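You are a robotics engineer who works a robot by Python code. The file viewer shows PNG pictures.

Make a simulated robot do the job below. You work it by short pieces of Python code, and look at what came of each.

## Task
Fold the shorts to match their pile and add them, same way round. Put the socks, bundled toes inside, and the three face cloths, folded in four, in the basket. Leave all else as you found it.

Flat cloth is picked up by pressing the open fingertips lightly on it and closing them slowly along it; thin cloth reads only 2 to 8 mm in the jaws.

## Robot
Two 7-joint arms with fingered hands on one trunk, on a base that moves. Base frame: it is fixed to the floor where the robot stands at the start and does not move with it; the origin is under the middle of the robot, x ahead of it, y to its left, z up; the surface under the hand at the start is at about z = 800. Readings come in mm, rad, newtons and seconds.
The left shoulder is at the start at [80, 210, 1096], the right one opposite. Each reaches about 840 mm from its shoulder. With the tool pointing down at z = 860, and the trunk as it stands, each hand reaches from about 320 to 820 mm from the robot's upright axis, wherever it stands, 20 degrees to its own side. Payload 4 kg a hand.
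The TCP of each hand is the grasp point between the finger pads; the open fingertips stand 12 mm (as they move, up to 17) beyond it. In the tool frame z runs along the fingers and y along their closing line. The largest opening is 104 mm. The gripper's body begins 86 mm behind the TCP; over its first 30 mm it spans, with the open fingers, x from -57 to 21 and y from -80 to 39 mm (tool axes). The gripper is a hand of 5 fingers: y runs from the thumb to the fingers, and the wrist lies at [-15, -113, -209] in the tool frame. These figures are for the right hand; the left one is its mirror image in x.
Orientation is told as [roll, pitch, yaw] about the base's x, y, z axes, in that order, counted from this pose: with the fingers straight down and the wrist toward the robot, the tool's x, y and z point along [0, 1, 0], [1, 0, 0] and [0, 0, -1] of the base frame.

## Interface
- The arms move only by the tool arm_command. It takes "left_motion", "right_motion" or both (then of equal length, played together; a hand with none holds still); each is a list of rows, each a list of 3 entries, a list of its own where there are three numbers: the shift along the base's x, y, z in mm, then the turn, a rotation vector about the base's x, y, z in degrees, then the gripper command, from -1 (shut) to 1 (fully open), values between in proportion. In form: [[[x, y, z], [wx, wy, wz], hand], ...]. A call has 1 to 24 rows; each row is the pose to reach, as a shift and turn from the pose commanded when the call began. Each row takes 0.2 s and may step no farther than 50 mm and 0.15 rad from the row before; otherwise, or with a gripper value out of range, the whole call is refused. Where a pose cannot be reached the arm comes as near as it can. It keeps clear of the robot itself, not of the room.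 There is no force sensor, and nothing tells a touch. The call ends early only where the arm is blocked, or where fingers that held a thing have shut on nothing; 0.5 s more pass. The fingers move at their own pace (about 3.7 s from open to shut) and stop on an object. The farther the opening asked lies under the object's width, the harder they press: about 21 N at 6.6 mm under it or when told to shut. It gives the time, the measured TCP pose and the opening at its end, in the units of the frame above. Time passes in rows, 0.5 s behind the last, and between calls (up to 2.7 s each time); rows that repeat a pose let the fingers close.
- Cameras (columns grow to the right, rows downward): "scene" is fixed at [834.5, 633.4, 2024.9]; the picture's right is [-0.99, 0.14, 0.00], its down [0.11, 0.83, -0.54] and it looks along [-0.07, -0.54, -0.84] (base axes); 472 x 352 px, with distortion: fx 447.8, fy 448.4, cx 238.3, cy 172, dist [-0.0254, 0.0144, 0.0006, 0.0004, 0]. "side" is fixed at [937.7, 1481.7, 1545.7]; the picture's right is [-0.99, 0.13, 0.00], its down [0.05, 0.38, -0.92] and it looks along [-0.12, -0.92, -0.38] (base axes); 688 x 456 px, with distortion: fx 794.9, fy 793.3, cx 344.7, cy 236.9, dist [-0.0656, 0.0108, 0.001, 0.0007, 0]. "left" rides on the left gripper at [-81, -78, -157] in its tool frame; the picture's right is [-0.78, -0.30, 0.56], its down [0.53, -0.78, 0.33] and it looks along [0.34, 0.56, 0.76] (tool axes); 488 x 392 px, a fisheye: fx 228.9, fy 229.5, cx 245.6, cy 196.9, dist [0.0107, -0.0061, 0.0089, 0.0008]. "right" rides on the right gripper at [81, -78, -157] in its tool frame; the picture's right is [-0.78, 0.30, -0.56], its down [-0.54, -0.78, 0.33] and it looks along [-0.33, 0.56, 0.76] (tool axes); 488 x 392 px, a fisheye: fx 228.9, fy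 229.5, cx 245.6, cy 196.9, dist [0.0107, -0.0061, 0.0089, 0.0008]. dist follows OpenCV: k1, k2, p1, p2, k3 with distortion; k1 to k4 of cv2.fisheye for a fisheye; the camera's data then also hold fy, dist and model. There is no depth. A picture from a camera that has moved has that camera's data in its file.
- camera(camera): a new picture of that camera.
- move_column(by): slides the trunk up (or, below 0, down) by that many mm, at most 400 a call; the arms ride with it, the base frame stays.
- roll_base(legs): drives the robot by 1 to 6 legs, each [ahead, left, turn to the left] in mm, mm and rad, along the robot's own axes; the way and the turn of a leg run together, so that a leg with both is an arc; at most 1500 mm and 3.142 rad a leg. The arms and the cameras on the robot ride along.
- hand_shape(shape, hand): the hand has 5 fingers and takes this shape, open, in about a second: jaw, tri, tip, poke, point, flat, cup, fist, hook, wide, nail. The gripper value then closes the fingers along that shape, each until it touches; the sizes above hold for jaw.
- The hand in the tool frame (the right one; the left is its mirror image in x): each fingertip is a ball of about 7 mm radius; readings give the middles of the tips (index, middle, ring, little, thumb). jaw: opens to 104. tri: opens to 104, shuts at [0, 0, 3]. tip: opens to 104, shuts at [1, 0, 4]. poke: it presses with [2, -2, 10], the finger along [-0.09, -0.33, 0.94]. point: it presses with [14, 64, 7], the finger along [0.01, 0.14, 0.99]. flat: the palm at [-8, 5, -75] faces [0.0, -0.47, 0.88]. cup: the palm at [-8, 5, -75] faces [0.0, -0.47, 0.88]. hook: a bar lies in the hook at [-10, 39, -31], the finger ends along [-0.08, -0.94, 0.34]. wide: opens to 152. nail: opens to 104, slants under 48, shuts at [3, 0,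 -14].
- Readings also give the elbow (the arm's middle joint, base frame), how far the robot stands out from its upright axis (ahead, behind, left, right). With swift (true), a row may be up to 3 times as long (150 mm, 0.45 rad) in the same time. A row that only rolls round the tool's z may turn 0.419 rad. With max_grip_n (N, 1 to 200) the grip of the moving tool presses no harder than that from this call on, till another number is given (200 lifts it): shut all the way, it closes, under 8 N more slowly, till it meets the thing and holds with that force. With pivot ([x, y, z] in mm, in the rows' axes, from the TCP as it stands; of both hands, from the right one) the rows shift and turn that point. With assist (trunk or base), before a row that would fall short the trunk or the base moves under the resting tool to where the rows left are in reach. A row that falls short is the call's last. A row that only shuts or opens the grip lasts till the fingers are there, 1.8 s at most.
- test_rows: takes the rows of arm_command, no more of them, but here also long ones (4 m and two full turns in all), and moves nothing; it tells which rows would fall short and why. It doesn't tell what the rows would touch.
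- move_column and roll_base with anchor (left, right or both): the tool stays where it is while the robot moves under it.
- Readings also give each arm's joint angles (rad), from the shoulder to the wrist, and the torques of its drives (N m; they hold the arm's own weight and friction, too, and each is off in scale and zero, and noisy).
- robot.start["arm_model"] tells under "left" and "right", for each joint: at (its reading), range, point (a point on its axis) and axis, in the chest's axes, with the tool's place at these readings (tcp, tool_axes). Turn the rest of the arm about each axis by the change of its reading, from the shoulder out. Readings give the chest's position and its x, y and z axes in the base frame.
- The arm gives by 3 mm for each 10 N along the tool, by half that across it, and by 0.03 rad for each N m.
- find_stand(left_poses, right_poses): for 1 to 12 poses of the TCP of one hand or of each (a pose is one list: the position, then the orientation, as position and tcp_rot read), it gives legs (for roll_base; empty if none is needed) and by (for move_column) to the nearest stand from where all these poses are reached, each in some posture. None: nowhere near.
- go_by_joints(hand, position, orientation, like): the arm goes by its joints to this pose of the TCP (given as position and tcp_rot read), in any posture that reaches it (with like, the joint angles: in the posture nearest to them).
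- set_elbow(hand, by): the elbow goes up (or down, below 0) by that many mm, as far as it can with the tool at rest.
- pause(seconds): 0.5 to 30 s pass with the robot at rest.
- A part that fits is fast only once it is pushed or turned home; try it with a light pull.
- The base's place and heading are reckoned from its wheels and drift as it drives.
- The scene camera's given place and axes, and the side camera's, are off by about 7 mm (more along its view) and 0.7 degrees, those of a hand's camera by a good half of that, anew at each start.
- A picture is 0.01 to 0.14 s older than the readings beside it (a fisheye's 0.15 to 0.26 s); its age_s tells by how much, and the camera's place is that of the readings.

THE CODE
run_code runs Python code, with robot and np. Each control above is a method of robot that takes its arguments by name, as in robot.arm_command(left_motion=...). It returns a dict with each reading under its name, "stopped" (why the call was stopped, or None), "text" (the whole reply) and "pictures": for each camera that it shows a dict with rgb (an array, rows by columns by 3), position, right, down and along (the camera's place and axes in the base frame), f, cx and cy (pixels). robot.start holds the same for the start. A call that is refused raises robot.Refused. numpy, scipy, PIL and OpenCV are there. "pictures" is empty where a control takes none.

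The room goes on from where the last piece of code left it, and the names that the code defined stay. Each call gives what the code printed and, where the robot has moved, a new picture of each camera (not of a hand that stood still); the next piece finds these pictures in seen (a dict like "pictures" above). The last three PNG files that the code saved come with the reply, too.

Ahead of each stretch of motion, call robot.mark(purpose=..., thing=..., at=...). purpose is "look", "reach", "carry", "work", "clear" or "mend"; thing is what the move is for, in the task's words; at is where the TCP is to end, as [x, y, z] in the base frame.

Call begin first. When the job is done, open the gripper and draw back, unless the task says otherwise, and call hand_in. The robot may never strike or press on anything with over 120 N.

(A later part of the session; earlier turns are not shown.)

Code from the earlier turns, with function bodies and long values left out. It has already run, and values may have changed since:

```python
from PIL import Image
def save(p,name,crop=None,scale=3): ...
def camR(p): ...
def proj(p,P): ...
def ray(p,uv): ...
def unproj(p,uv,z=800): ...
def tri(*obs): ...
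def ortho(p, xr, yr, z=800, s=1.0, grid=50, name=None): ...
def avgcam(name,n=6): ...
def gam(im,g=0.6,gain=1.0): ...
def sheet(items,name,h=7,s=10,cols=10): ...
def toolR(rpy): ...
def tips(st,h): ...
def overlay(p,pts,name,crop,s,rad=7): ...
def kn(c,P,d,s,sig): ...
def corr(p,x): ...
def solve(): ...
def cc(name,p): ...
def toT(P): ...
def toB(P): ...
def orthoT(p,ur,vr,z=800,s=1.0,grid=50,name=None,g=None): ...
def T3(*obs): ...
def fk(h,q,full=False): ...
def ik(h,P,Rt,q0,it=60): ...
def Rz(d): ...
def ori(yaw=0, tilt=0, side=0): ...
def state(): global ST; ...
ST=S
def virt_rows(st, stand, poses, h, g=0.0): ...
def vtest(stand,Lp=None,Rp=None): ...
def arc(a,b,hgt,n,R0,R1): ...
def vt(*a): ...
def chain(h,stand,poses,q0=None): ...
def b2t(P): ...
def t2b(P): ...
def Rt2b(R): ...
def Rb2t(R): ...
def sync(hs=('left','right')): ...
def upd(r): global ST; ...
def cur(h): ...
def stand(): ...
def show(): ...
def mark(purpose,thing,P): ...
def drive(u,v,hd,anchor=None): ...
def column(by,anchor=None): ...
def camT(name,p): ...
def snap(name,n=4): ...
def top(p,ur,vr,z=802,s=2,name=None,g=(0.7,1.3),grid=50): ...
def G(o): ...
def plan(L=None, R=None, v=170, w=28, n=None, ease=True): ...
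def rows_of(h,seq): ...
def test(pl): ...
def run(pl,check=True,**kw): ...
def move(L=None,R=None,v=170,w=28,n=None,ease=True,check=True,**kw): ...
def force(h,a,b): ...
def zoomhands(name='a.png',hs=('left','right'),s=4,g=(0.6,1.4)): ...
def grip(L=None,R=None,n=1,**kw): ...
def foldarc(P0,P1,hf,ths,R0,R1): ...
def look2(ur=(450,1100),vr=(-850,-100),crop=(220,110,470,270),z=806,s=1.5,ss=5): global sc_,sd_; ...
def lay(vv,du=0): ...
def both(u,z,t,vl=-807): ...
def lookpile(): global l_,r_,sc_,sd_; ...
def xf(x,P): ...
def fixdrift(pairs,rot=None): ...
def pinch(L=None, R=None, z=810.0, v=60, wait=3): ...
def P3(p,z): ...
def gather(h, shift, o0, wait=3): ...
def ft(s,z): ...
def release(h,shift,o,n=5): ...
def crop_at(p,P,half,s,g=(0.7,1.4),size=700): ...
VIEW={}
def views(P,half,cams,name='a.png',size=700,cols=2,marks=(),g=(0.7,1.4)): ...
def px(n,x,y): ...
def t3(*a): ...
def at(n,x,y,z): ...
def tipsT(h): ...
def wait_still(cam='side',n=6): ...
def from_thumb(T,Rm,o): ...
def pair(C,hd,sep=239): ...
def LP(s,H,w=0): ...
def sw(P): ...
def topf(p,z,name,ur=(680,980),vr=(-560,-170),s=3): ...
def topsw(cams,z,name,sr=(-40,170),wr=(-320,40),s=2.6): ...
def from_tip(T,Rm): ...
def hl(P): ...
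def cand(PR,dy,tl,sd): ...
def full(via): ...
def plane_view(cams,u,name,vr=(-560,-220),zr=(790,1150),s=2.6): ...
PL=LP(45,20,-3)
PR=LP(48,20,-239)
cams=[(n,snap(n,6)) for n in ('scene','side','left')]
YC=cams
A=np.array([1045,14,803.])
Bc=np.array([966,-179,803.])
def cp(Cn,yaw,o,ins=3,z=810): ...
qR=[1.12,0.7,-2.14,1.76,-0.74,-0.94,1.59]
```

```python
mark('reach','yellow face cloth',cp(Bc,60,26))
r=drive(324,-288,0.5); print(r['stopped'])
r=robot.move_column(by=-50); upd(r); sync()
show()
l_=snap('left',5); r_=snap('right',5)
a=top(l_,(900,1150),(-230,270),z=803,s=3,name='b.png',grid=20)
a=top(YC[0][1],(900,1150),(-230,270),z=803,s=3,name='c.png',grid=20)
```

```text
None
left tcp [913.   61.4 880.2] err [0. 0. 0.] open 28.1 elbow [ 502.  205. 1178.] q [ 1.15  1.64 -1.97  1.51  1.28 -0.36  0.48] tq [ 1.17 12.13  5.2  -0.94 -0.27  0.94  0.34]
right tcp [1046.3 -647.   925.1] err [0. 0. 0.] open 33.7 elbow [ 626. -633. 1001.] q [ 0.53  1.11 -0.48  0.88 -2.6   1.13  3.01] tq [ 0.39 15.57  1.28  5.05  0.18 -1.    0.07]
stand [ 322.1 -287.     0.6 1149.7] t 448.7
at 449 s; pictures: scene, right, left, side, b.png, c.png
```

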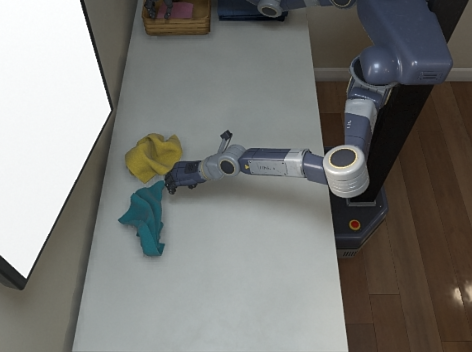

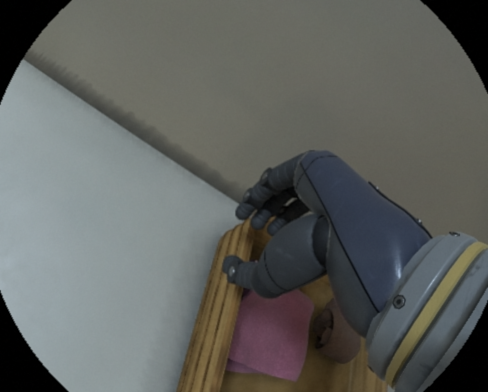

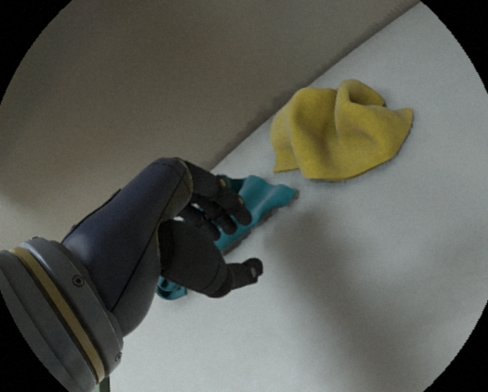

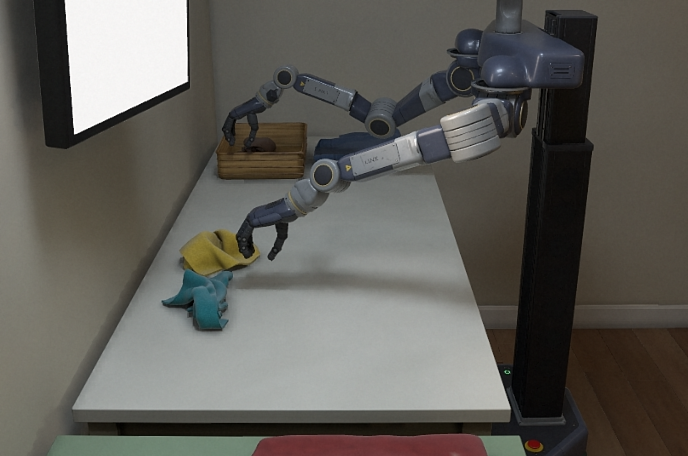

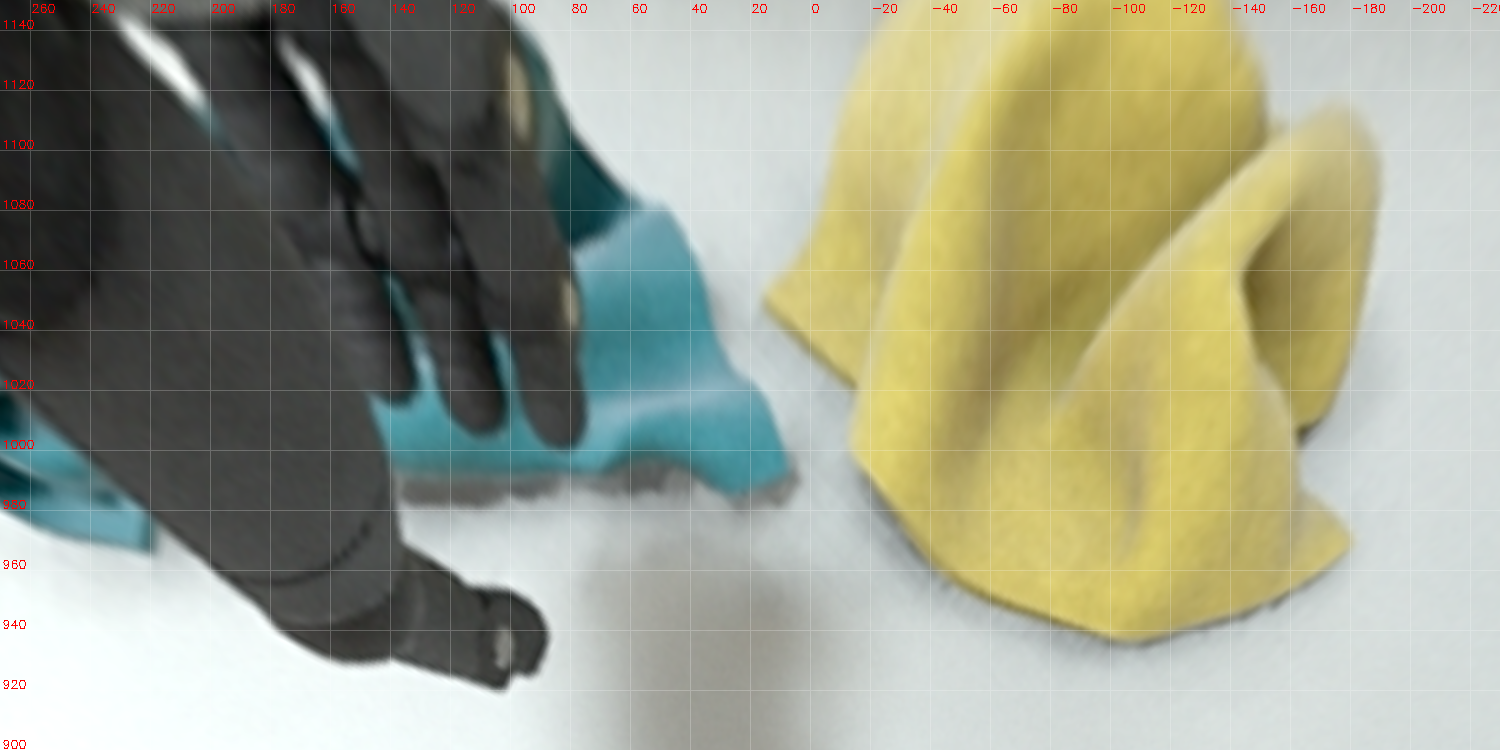

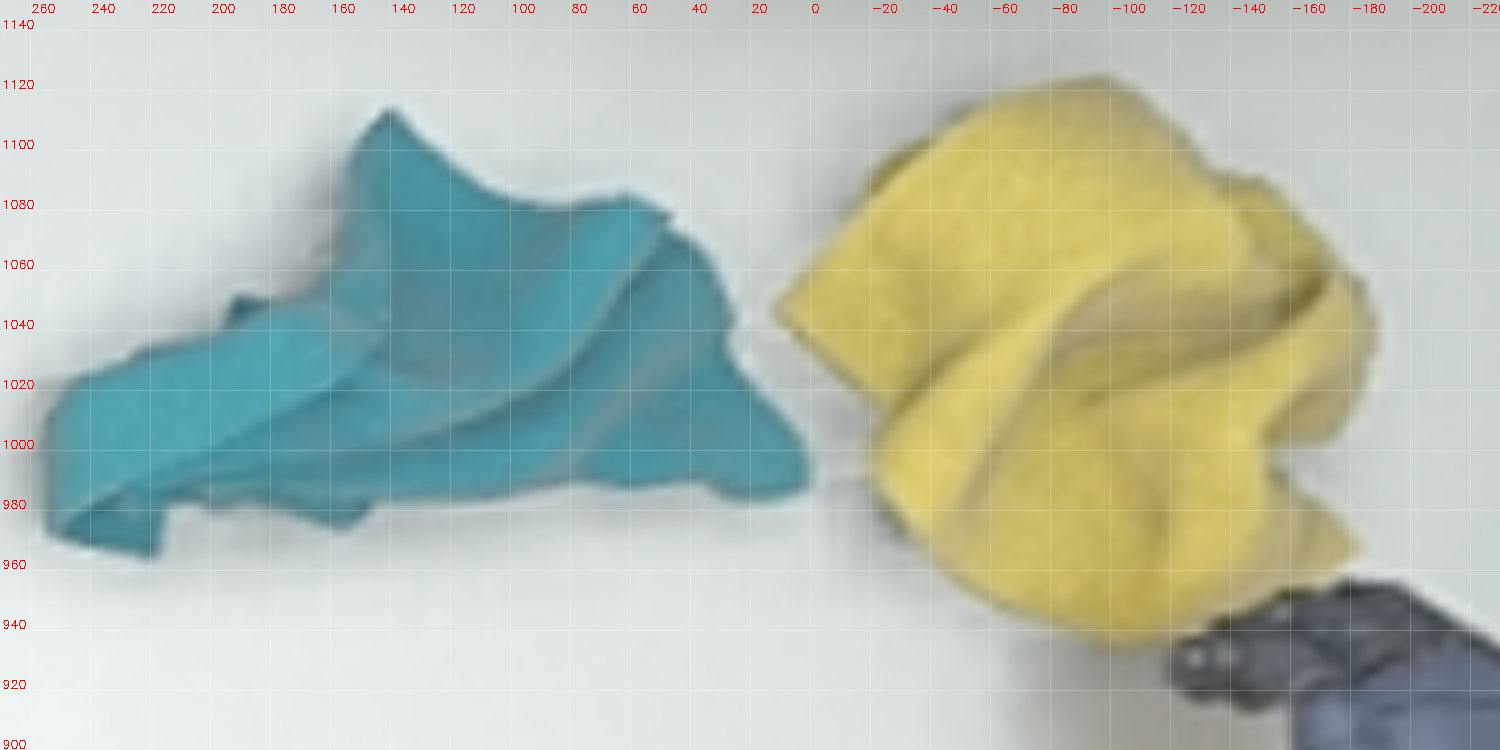

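```python
A=np.array([1048.5,15,803.]); Bc=np.array([968,-181,803.])
RA=ori(-52,6,12); RB=ori(66,5.5,-3); oA=26
TA=A+np.array([-5.5,-8.5,0]); TA[2]=807.5      # thumb ball centre
TB=Bc+Rz(92)@np.array([6.,0,0]); TB[2]=807.5
PA=from_thumb(TA,RA,oA); PB=from_thumb(TB,RB,oA); print(PA,PB)
pl=plan(L=[((960,40,895),ori(-25,10,5),26),((1025,5,885),ori(-45,7,10),26),(PA+[-3,2,40],RA,26)],R=[((1000,-540,950),ori(18,7),28),((965,-300,915),ori(50,6),26),(PB+[-2,-4,40],RB,26)],v=190,w=32)
print(len(pl['left']),test(pl))
print(test(plan(L=[((960,40,895),ori(-25,10,5),26),((1025,5,885),ori(-45,7,10),26),(PA+[-3,2,40],RA,26),(PA-[0,0,2],RA,26)])))
```

```text
[1055.18  -10.1   812.61] [ 976.03 -156.11  812.49]
15 every row is in reach
every row is in reach
at 449 s; pictures: scene, side
```

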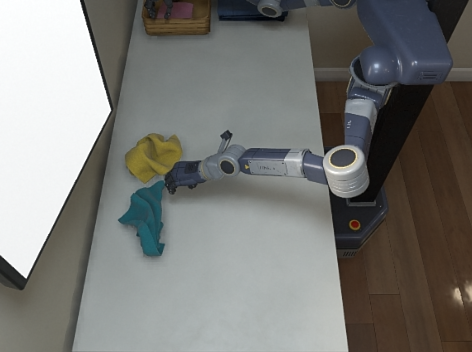

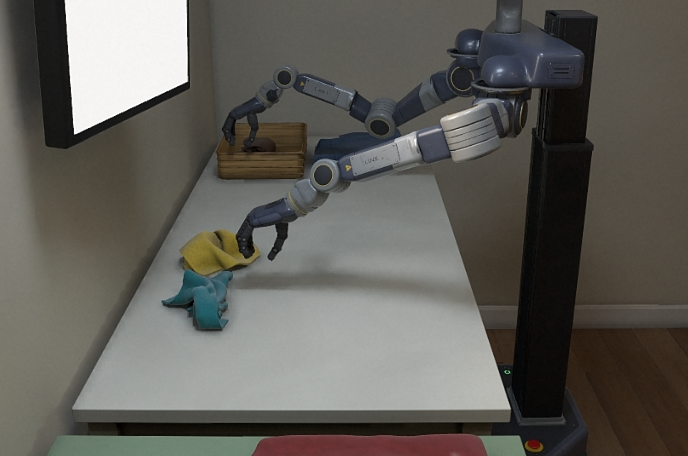

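```python
mark('reach','yellow face cloth',PB)
run(pl); show()
cams=[(n,snap(n)) for n in ('scene','side','left','right')]
views(A+[0,-15,10],60,[cams[2],cams[1]],'a.png',size=800,marks=[A,TA])
V1=dict(VIEW)
views(Bc+[5,20,10],60,[cams[3],cams[2]],'b.png',size=800,marks=[Bc,TB])
print(np.array(tipsT('left')).round(1)); print(np.array(tipsT('right')).round(1))
```

```text
left tcp [1052.2   -7.6  851.5] err [-0.   0.5 -1.1] open 25.7 elbow [ 643.   88. 1085.] q [ 0.51  1.37 -1.47  0.48  2.01 -0.89 -1.26] tq [ 1.11 16.85  3.13  1.35  0.62  0.43  0.31]
right tcp [ 974.6 -160.2  852.1] err [ 0.5 -0.  -0.4] open 26.1 elbow [ 670. -447. 1018.] q [-0.21  1.18 -0.64  0.55 -2.13  1.01  2.4 ] tq [ 0.84 15.94  1.38  5.2   0.6  -0.63  0.14]
stand [ 322.1 -287.     0.6 1148. ] t 452.8
[[1060.5  -26.2  848.7]
 [1074.   -16.1  852.1]
 [1086.1   -7.2  859.7]
 [1095.8    0.4  874.1]
 [1039.9    8.2  846.6]]
[[ 978.  -138.8  849.8]
 [ 993.8 -145.2  850.5]
 [1007.5 -152.   855.6]
 [1021.6 -158.7  868.7]
 [ 966.8 -179.   846.8]]
at 453 s; pictures: scene, right, left, side, a.png, b.png
```

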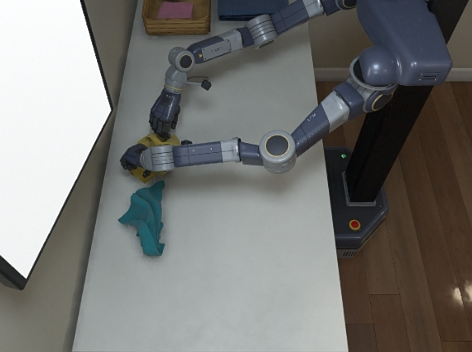

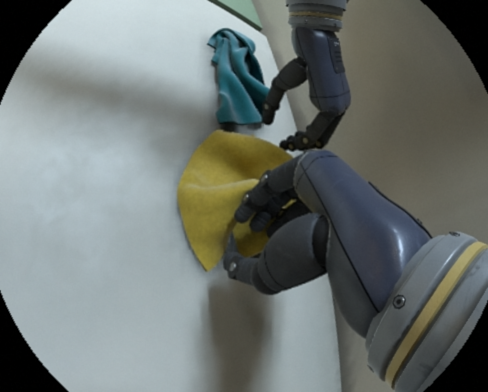

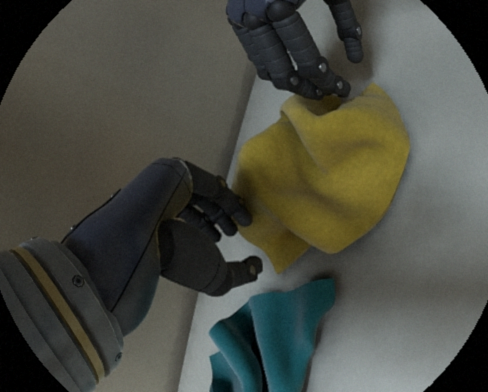

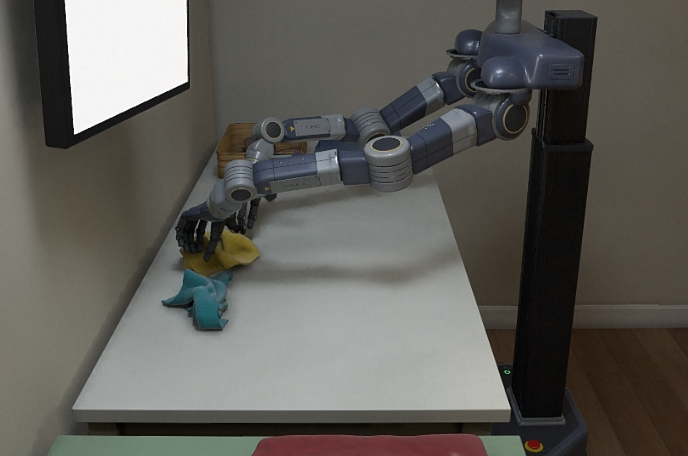

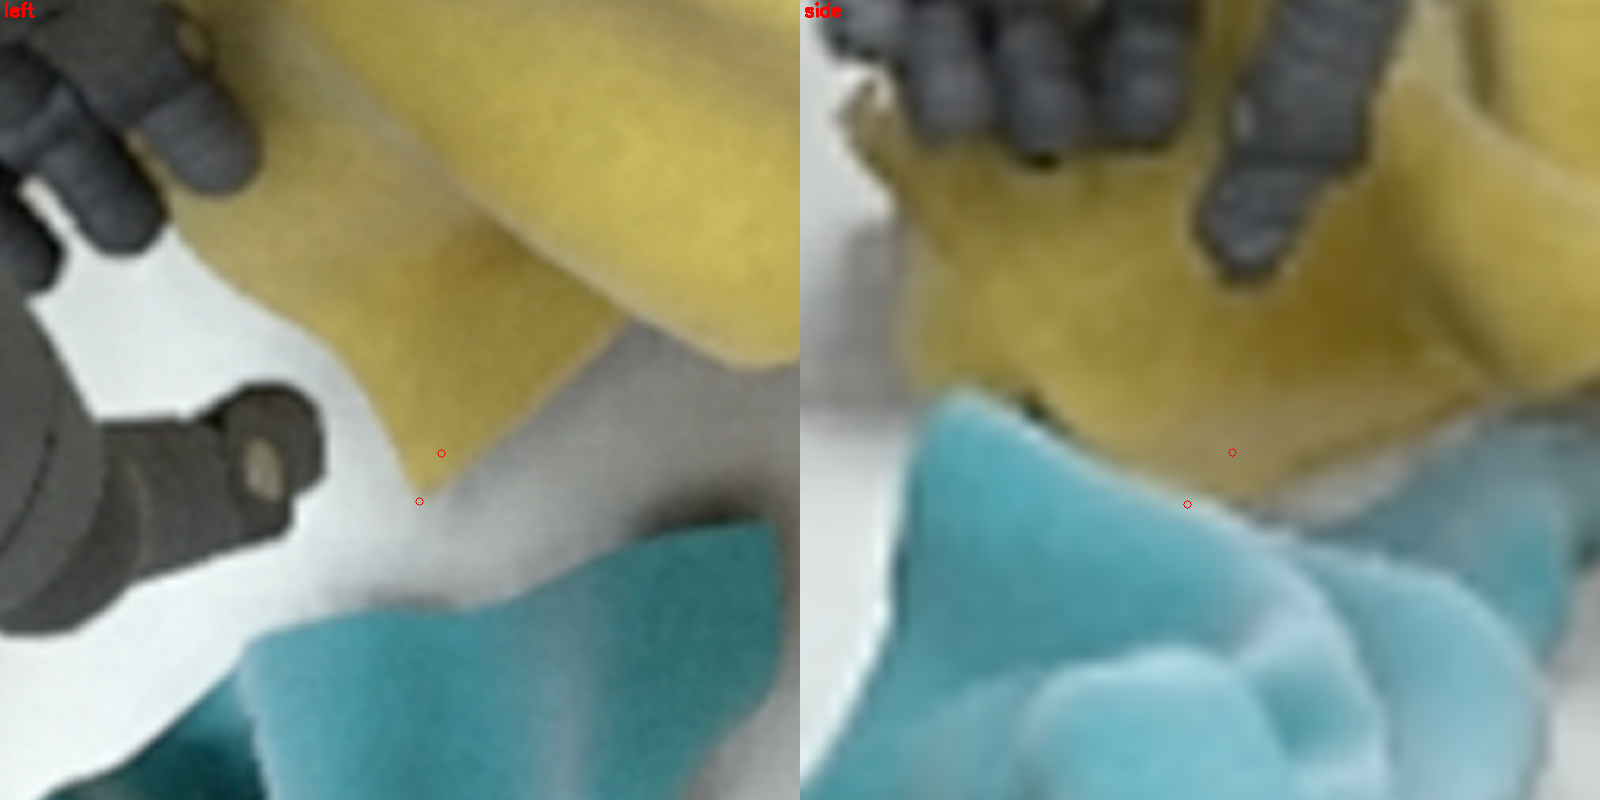

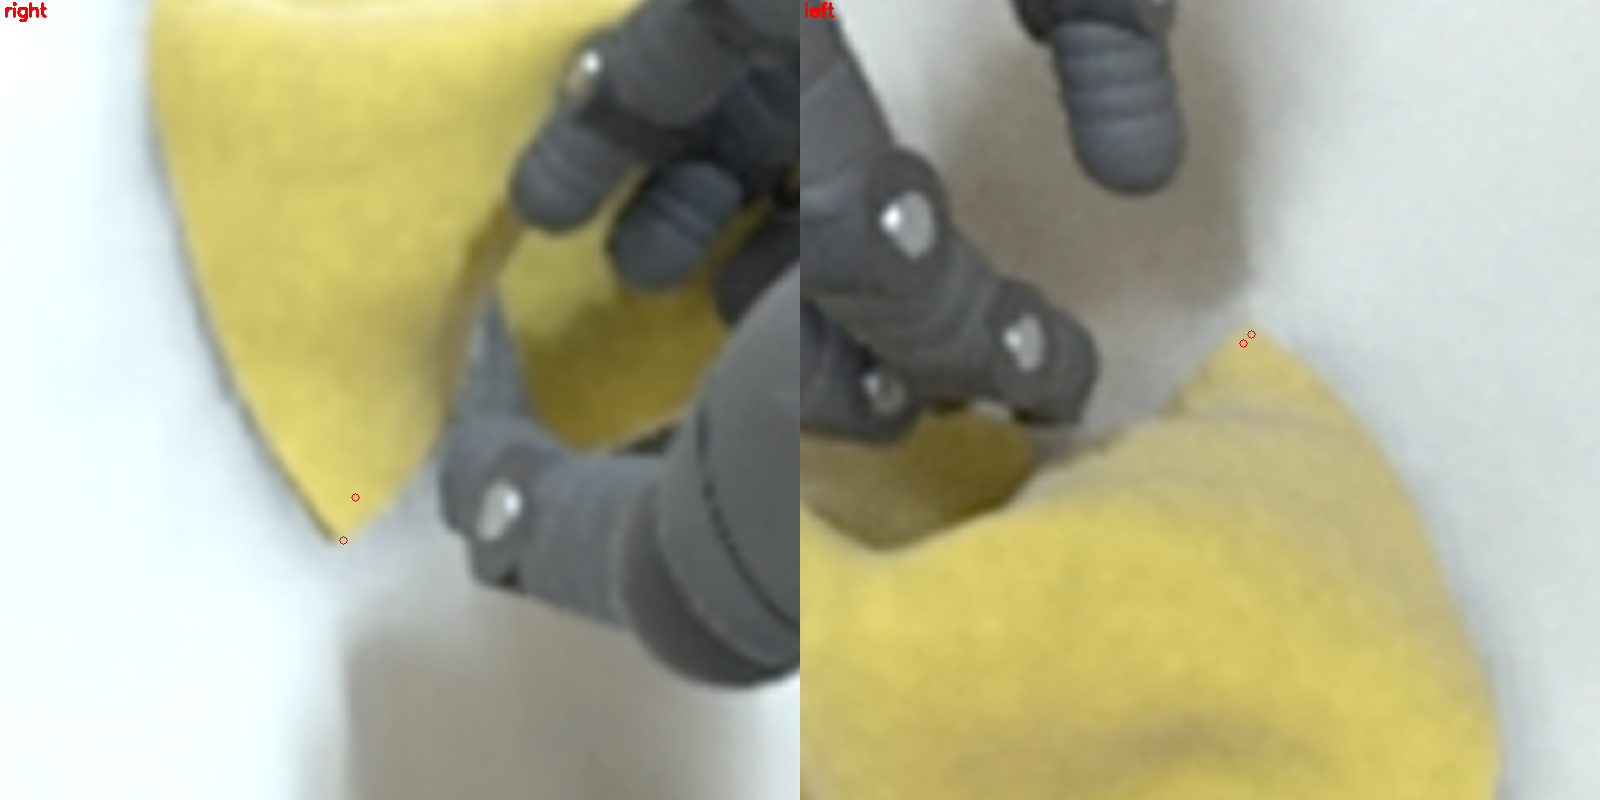

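```python
RB=ori(75,5,-3)
TA=np.array([1043.5,6,809]); TB=np.array([967.5,-177,808.7])
PA=from_thumb(TA,RA,oA); PB=from_thumb(TB,RB,oA); print(PA,PB)
s0=dict(ST)
mark('reach','yellow face cloth',PB)
move(L=[(PA+[0,0,16],RA,26),(PA,RA,26)],R=[(PB+[0,0,16],RB,26),(PB,RB,26)],v=50); show()
for h in('left','right'): print(np.array(tipsT(h))[:,2].round(1)-7,force(h,s0,ST).round(1))
cams=[(n,snap(n)) for n in ('left','right')]
ims=[crop_at(cams[0][1],PA,55,0,g=(0.7,1.4),size=800)[0],crop_at(cams[1][1],PB,55,0,g=(0.7,1.4),size=800)[0]]
Image.fromarray(np.hstack(ims)).save('a.png')
```

```text
[1055.68  -10.6   814.11] [ 972.7  -157.    813.51]
left tcp [1057.   -10.8  818.7] err [ 1.3 -0.2  4.6] open 25.7 elbow [ 653.   65. 1072.] q [ 0.43  1.31 -1.46  0.32  2.08 -0.88 -1.41] tq [ 0.7  11.56  0.28  0.56 -0.19 -0.66  0.21]
right tcp [ 973.2 -156.7  814.6] err [0.5 0.3 1.1] open 26.4 elbow [ 672. -418. 1040.] q [-0.3   1.25 -0.56  0.21 -1.98  0.98  2.  ] tq [-0.12 15.97  0.18  4.29  0.56 -0.39  0.12]
stand [ 322.1 -287.     0.6 1150.3] t 454.3
[809.  812.5 820.1 834.5 806.8] [2.2 0.3 8. ]
[805.3 805.8 811.  824.1 802.4] [ 0.7 -0.4  0.7]
at 454 s; pictures: scene, right, left, side, a.png
```

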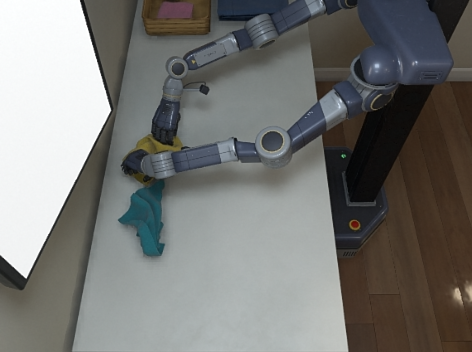

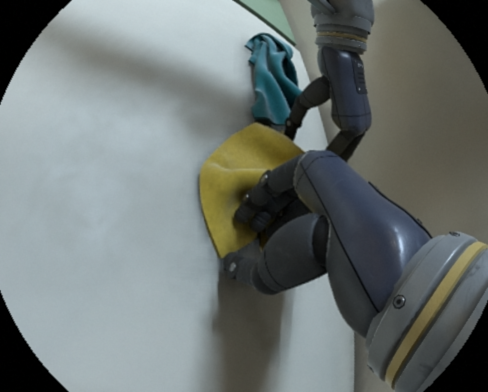

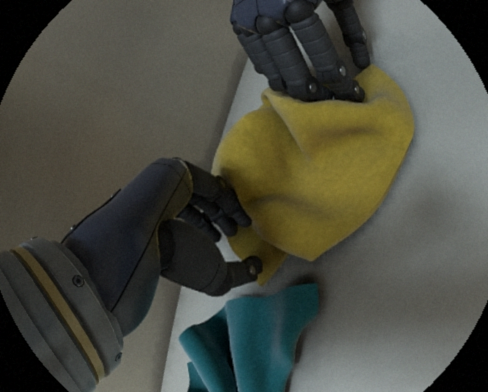

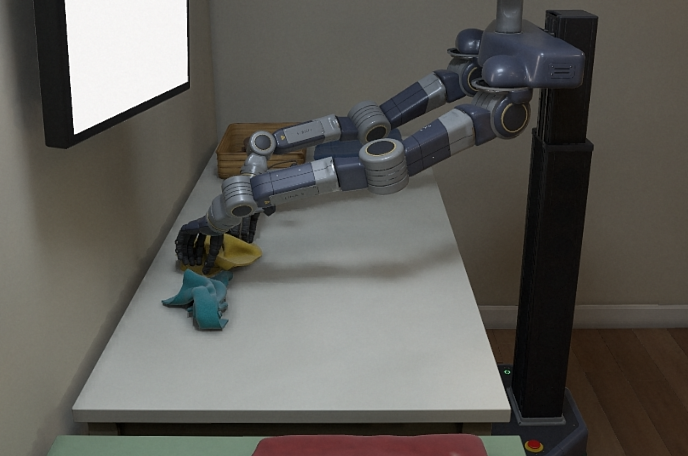

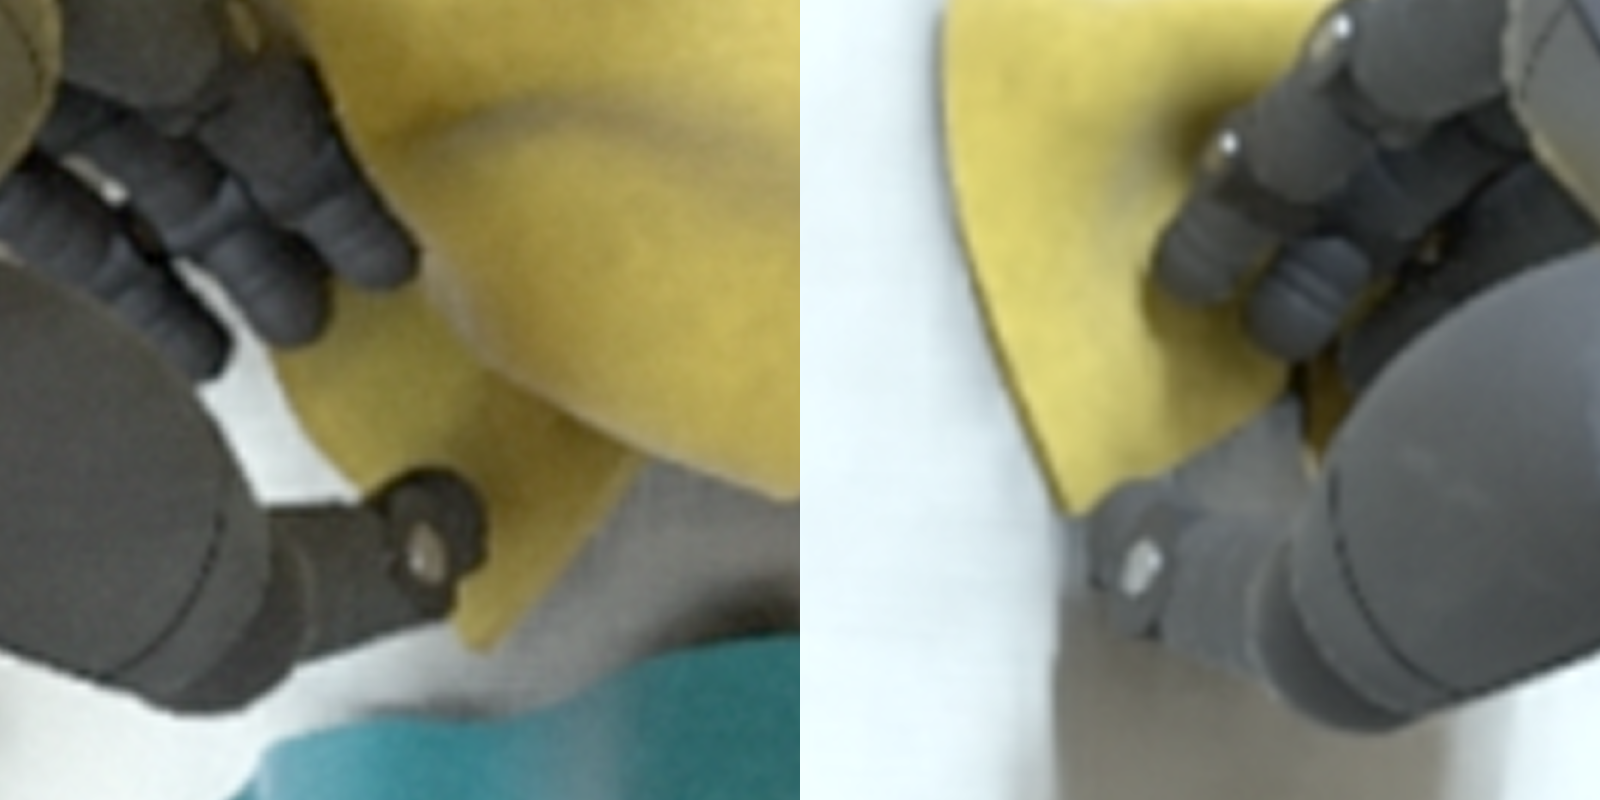

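```python
views(PA,55,[cams[0]],'a.png',size=800,cols=1); tA=at('left',480,652,803); print(tA,at('left',640,452,803),at('left',365,497,804),at('left',272,350,809),tipsT('left')[4].round(1),tipsT('left')[0].round(1))
views(PB,55,[cams[1]],'b.png',size=800,cols=1); tB=at('right',272,517,803); print(tB,at('right',190,340,803),at('right',485,395,803),tipsT('right')[4].round(1),tipsT('right')[0].round(1))
views(PB,55,cams,'a.png',size=800,marks=[tB])
```

```text
[1040.7   20.3  803. ] [1021.9  -10.7  803. ] [1069.7    4.7  804. ] [1094.3  -13.6  809. ] [1044.8    5.   813.8] [1065.3  -29.5  816. ]
[ 960.2 -174.2  803. ] [ 945.2 -153.   803. ] [ 996.8 -147.5  803. ] [ 968.5 -176.6  809.4] [ 973.3 -135.1  812.3]
at 454 s; pictures: b.png, a.png
```

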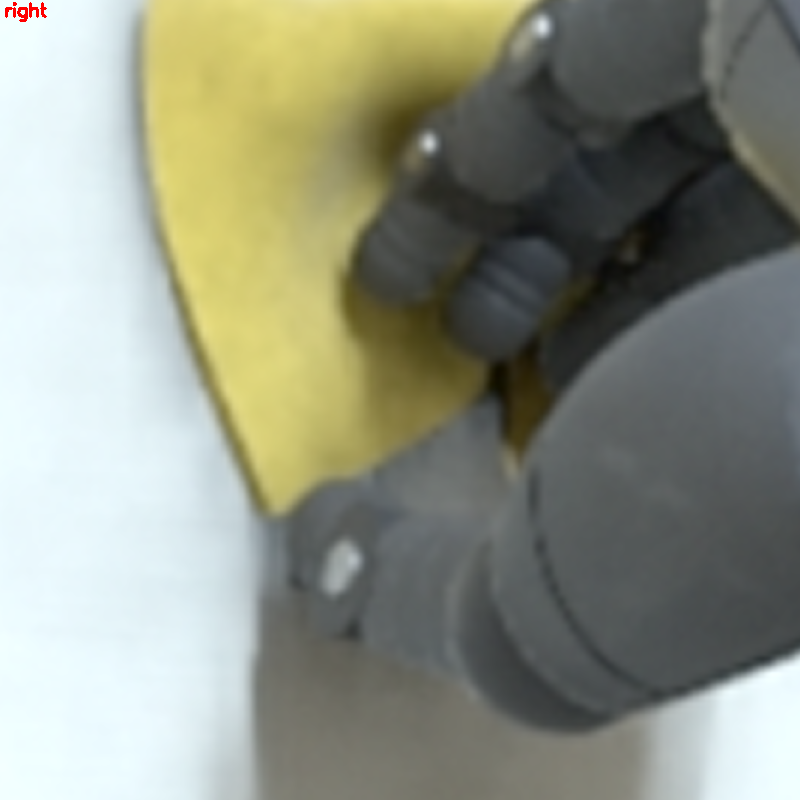

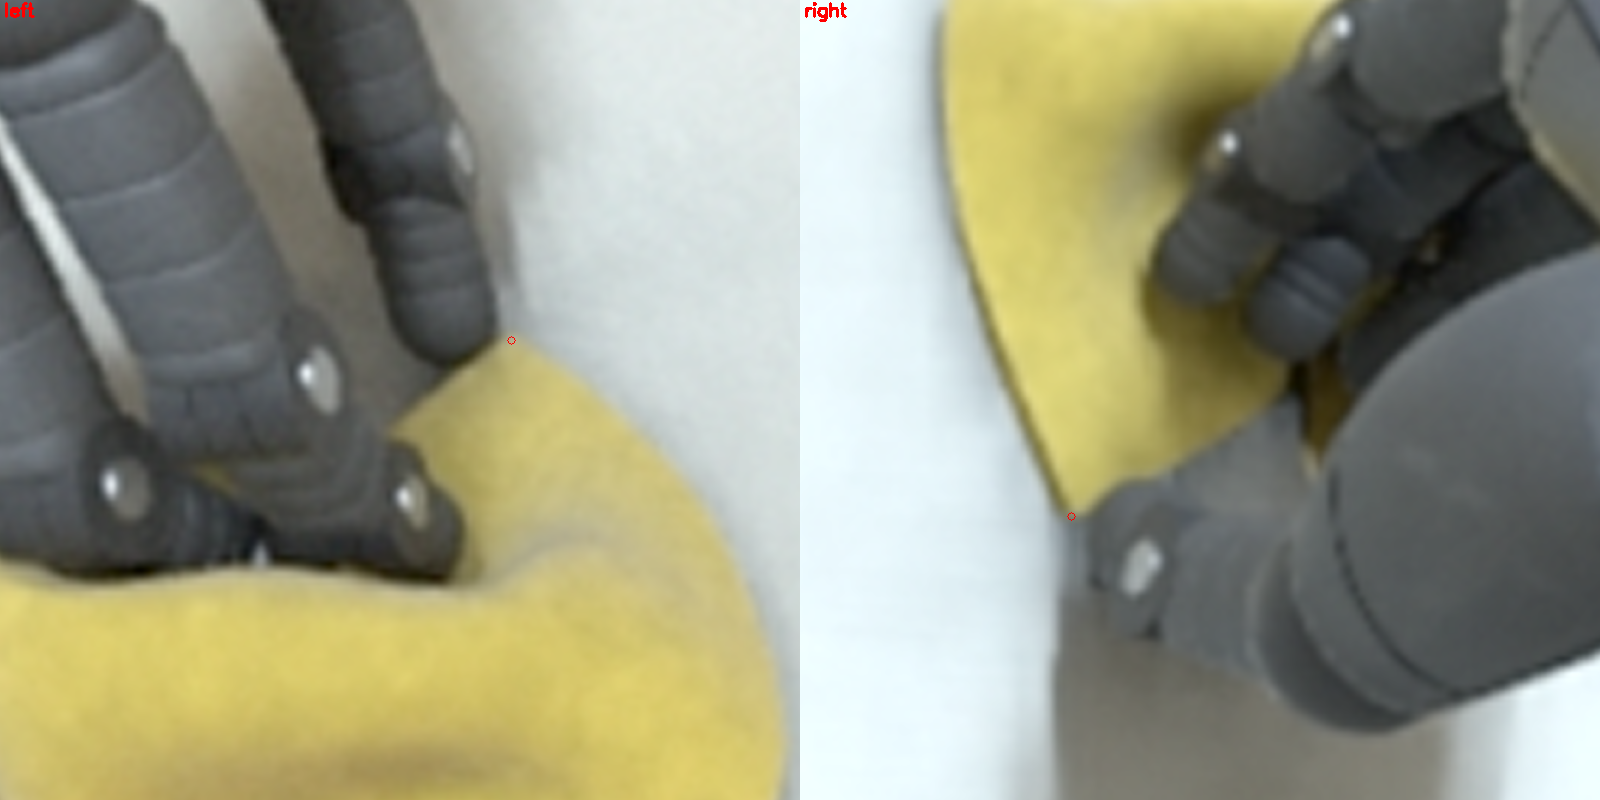

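```python
RA2=ori(-56,7,12); TA2=np.array([1039.5,19.5,808.3]); PA2=from_thumb(TA2,RA2,26)
RB2=ori(64,5,-3); IB=tipsT('right')[0]
PB2=np.array([973.0,-135.1,0])-RB2@np.array([6,32/2+8,3.5]); PB2[2]=811.0
print(PA2,PB2,PB2+RB2@np.array([0,-24,3.]))
mark('reach','yellow face cloth',PB2)
pl=plan(L=[(PA+[0,3,11],RA,26),(PA2+[0,0,11],RA2,26),(PA2,RA2,26)],R=[((PB+PB2)/2+[0,-1,1.5],ori(71,5,-3),32),(PB2+[0,0,2.5],RB2,32),(PB2,RB2,32)],v=45,n=6)
run(pl); show()
for h in('left','right'): print(np.array(tipsT(h))[:,2].round(1)-7,force(h,s0,ST).round(1),tipsT(h)[4].round(1))
cams=[(n,snap(n)) for n in ('left','right')]
ims=[crop_at(cams[0][1],PA2,55,0,g=(0.7,1.4),size=800)[0],crop_at(cams[1][1],PB2,55,0,g=(0.7,1.4),size=800)[0]]
Image.fromarray(np.hstack(ims)).save('a.png')
```

```text
[1050.44    2.17  813.77] [ 967.59 -159.43  811.  ] [ 957.37 -180.76  805.92]
left tcp [1051.3    2.9  815.7] err [0.8 0.8 1.9] open 25.1 elbow [ 656.   58. 1070.] q [ 0.4   1.31 -1.39  0.2   2.11 -0.98 -1.57] tq [ 0.6  14.03  0.75  0.95  0.23 -0.03  0.23]
right tcp [ 968.1 -158.8  812.5] err [0.6 0.6 1.5] open 25.1 elbow [ 661. -446. 1003.] q [-0.22  1.11 -0.66  0.53 -2.14  0.92  2.41] tq [ 0.35 13.84  1.41  3.46  0.27 -0.09  0.07]
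stand [ 322.1 -287.     0.6 1150.2] t 456.1
[806.1 809.5 817.1 831.5 803.3] [1.1 0.4 4.5] [1040.5   19.6  810.3]
[804.1 805.8 808.2 821.6 803.2] [-0.4 -0.6  3.9] [ 961.6 -169.9  810.2]
at 456 s; pictures: scene, right, left, side, a.png
```

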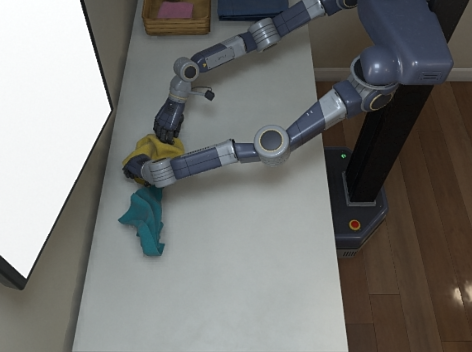

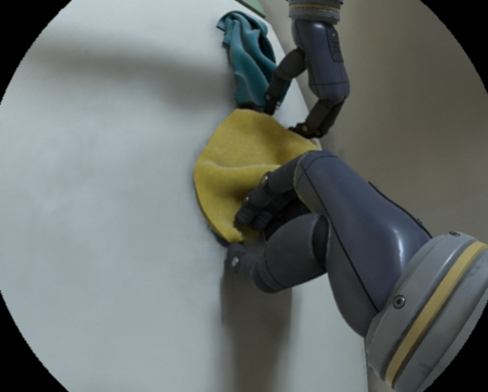

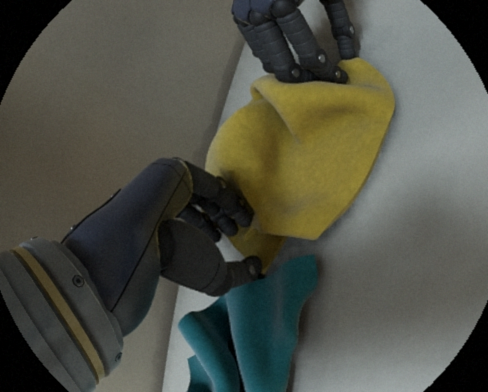

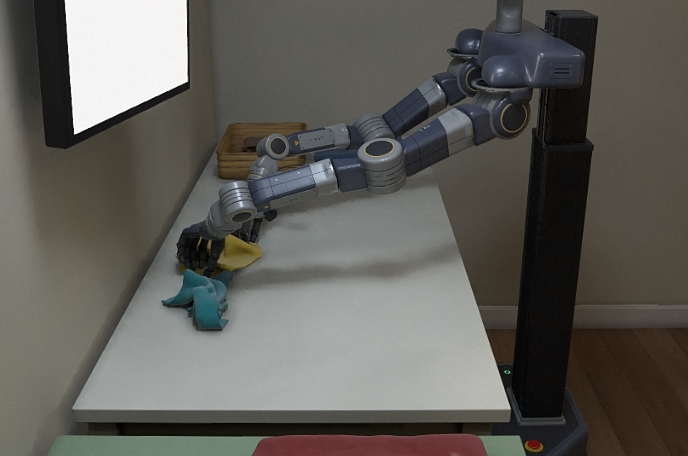

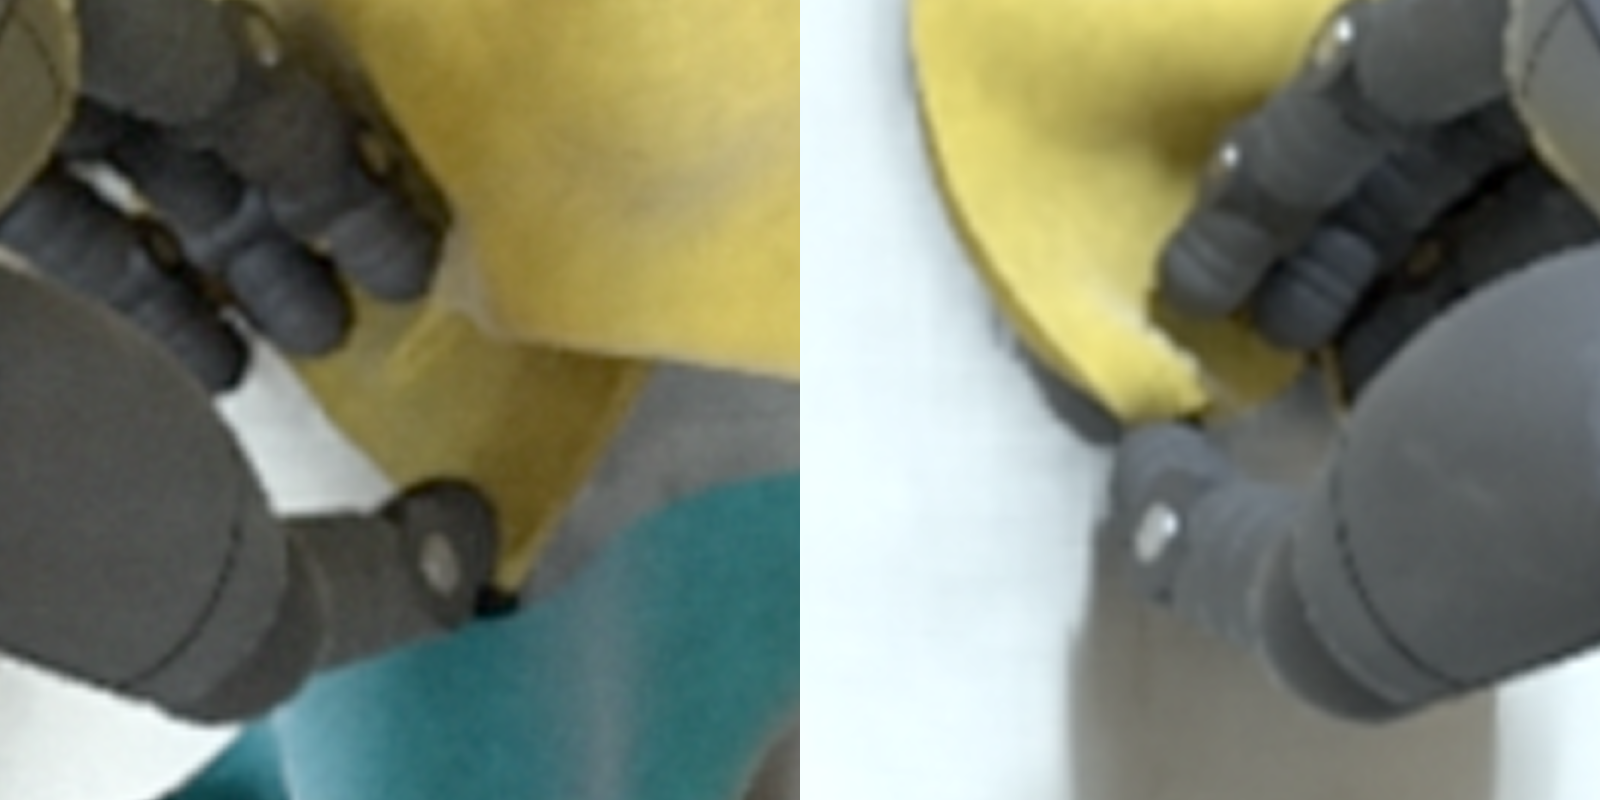

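```python
mark('reach','yellow face cloth',PB2)
gl=gather('left',(0,0,0),26,wait=2); gr=gather('right',(0,0,0),26,wait=2)
run({'left':gl,'right':gr},check=False); print(ST['left_opening'],ST['right_opening'])
mark('work','yellow face cloth',PB2+[-12,-8,50])
move(L=[(PA2+[-14,0,50],ori(-52,8,9))],R=[(PB2+[-12,-8,50],ori(60,7,-3))],v=65); show()
cams=[(n,snap(n)) for n in ('left','right','side')]
PL,_=cur('left'); PR,_=cur('right')
ims=[crop_at(cams[i][1],P-[0,0,10],60,0,g=(0.7,1.4),size=700)[0] for i,P in ((0,PL),(1,PR),(1,PL),(0,PR))]
Image.fromarray(np.vstack([np.hstack(ims[:2]),np.hstack(ims[2:])])).save('a.png')
```

```text
3.0 3.0
STOPPED stopped in row 4 (left hand): the held thing left the tool; the commanded pose is now the measured one
time_s: 460.0
left_position: [1043.5, -167.8, 843.3]
left_tcp_rot: [0.175, -0.131, -1.101]
left_opening: 0.0
left_shape: jaw
left_fingertips: [[-8.0, 6.2, 4.9], [8.4, 2.3, 4.7], [28.3, 1.2, -0.3], [43.7, 2.3, -12.2], [-0.7, 0.9, 3.4]]
left_joint angles: [0.518, 1.34, -1.422, 0.422, 2.051, -0.956, -1.372]
left_joint torques: [1.03, 17.01, 2.87, 1.05, 0.71, 0.26, 0.27]
left_elbow: [662.0, -16.0, 1079.0]
right_position: [933.8, -319.2, 841.1]
right_tcp_rot: [-0.047, -0.105, 0.908]
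right_opening: 1.3
right_shape: jaw
right_fingertips: [[2.3, 11.3, 5.1], [-11.0, 1.8, 1.3], [-26.9, 1.9, 0.1], [-42.7, 4.1, -12.1], [-1.5, -2.0, 0.2]]
right_joint angles: [-0.155, 1.079, -0.695, 0.728, -2.206, 0.983, 2.571]
right_joint torques: [0.58, 16.09, 2.21, 5.14, 0.48, -0.7, 0.02]
right_elbow: [587.0, -566.0, 995.0]
left joints allow a turn about the tool's z of: [0.175, -0.524]
right joints allow a turn about the tool's z of: [0.349, -0.524]
trunk travel left (down, up): [-525.0, 315.0]
robot x, y, heading: [284.6, -332.9, -0.159]
stands out: [770.0, 270.0, 440.0, 280.0]
chest position: [288.1, -331.6, 1150.0]
chest axes: [[0.9876, -0.1572, -0.0035], [0.1572, 0.9876, -0.0012], [0.0036, 0.0006, 1.0]]
stopped in row 4 (left hand): the held thing left the tool; the commanded pose is now the measured one
Traceback (most recent call last):
  File "code164", line 5, in <module>
    move(L=[(PA2+[-14,0,50],ori(-52,8,9))],R=[(PB2+[-12,-8,50],ori(60,7,-3))],v=65); show()
    ~~~~^^^^^^^^^^^^^^^^^^^^^^^^^^^^^^^^^^^^^^^^^^^^^^^^^^^^^^^^^^^^^^^^^^^^^^^^^^^
  File "code13", line 51, in move
    def move(L=None,R=None,v=170,w=28,n=None,ease=True,check=True,**kw): return run(plan(L,R,v,w,n,ease),check,**kw)
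                                                                                ~~~^^^^^^^^^^^^^^^^^^^^^^^^^^^^^^^^^
  File "code13", line 49, in run
    print(r['text']); sync(list(pl)); raise RuntimeError('stopped')
                                      ^^^^^^^^^^^^^^^^^^^^^^^^^^^^^
RuntimeError: stopped
at 460 s; pictures: scene, right, left, side
```

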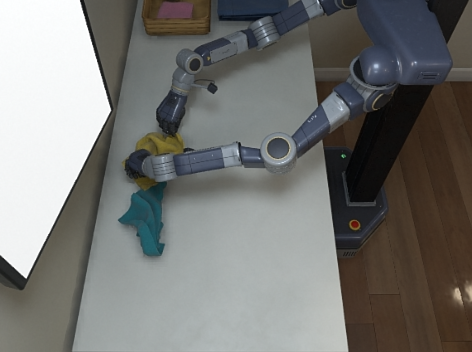

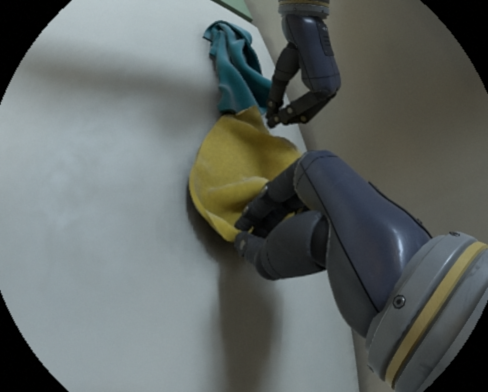

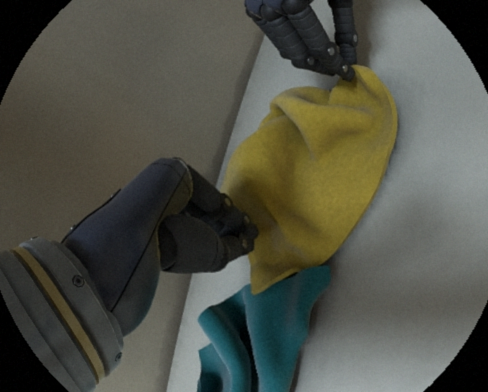

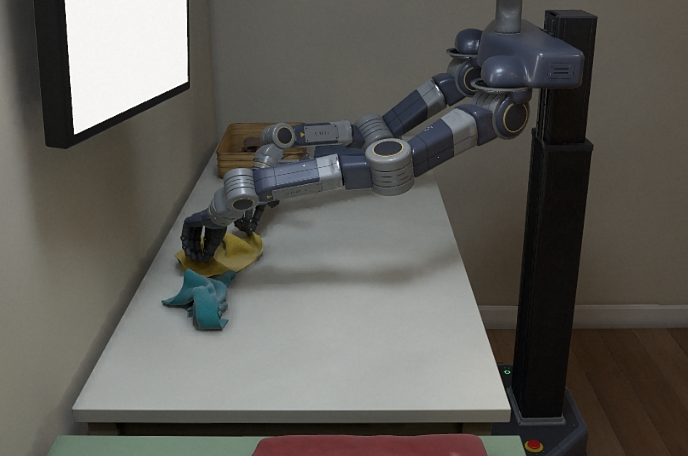

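```python
show()
cams=[(n,snap(n)) for n in ('left','right','side','scene')]
views((1025,15,820),70,cams,'a.png',size=750)
V1=dict(VIEW)
PR,_=cur('right')
ims=[crop_at(cams[i][1],PR-[0,0,5],45,0,g=(0.7,1.4),size=600)[0] for i in (1,0,3)]
Image.fromarray(np.hstack(ims)).save('b.png')
print(np.array(tipsT('left')).round(1))
```

```text
left tcp [1042.5    3.2  843.3] err [0. 0. 0.] open 0.0 elbow [ 641.   89. 1079.] q [ 0.52  1.34 -1.42  0.42  2.05 -0.96 -1.37] tq [ 1.03 17.01  2.87  1.05  0.71  0.26  0.27]
right tcp [ 959.8 -164.5  841.1] err [0. 0. 0.] open 1.3 elbow [ 659. -466.  995.] q [-0.15  1.08 -0.69  0.73 -2.21  0.98  2.57] tq [ 0.58 16.09  2.21  5.14  0.48 -0.7   0.02]
stand [ 322.1 -287.     0.6 1150. ] t 460.0
[[1041.    -6.6  837.9]
 [1051.4    6.4  840.5]
 [1065.2   19.3  848.6]
 [1075.2   27.8  863.1]
 [1043.2    2.   840. ]]
at 462 s; pictures: a.png, b.png
```

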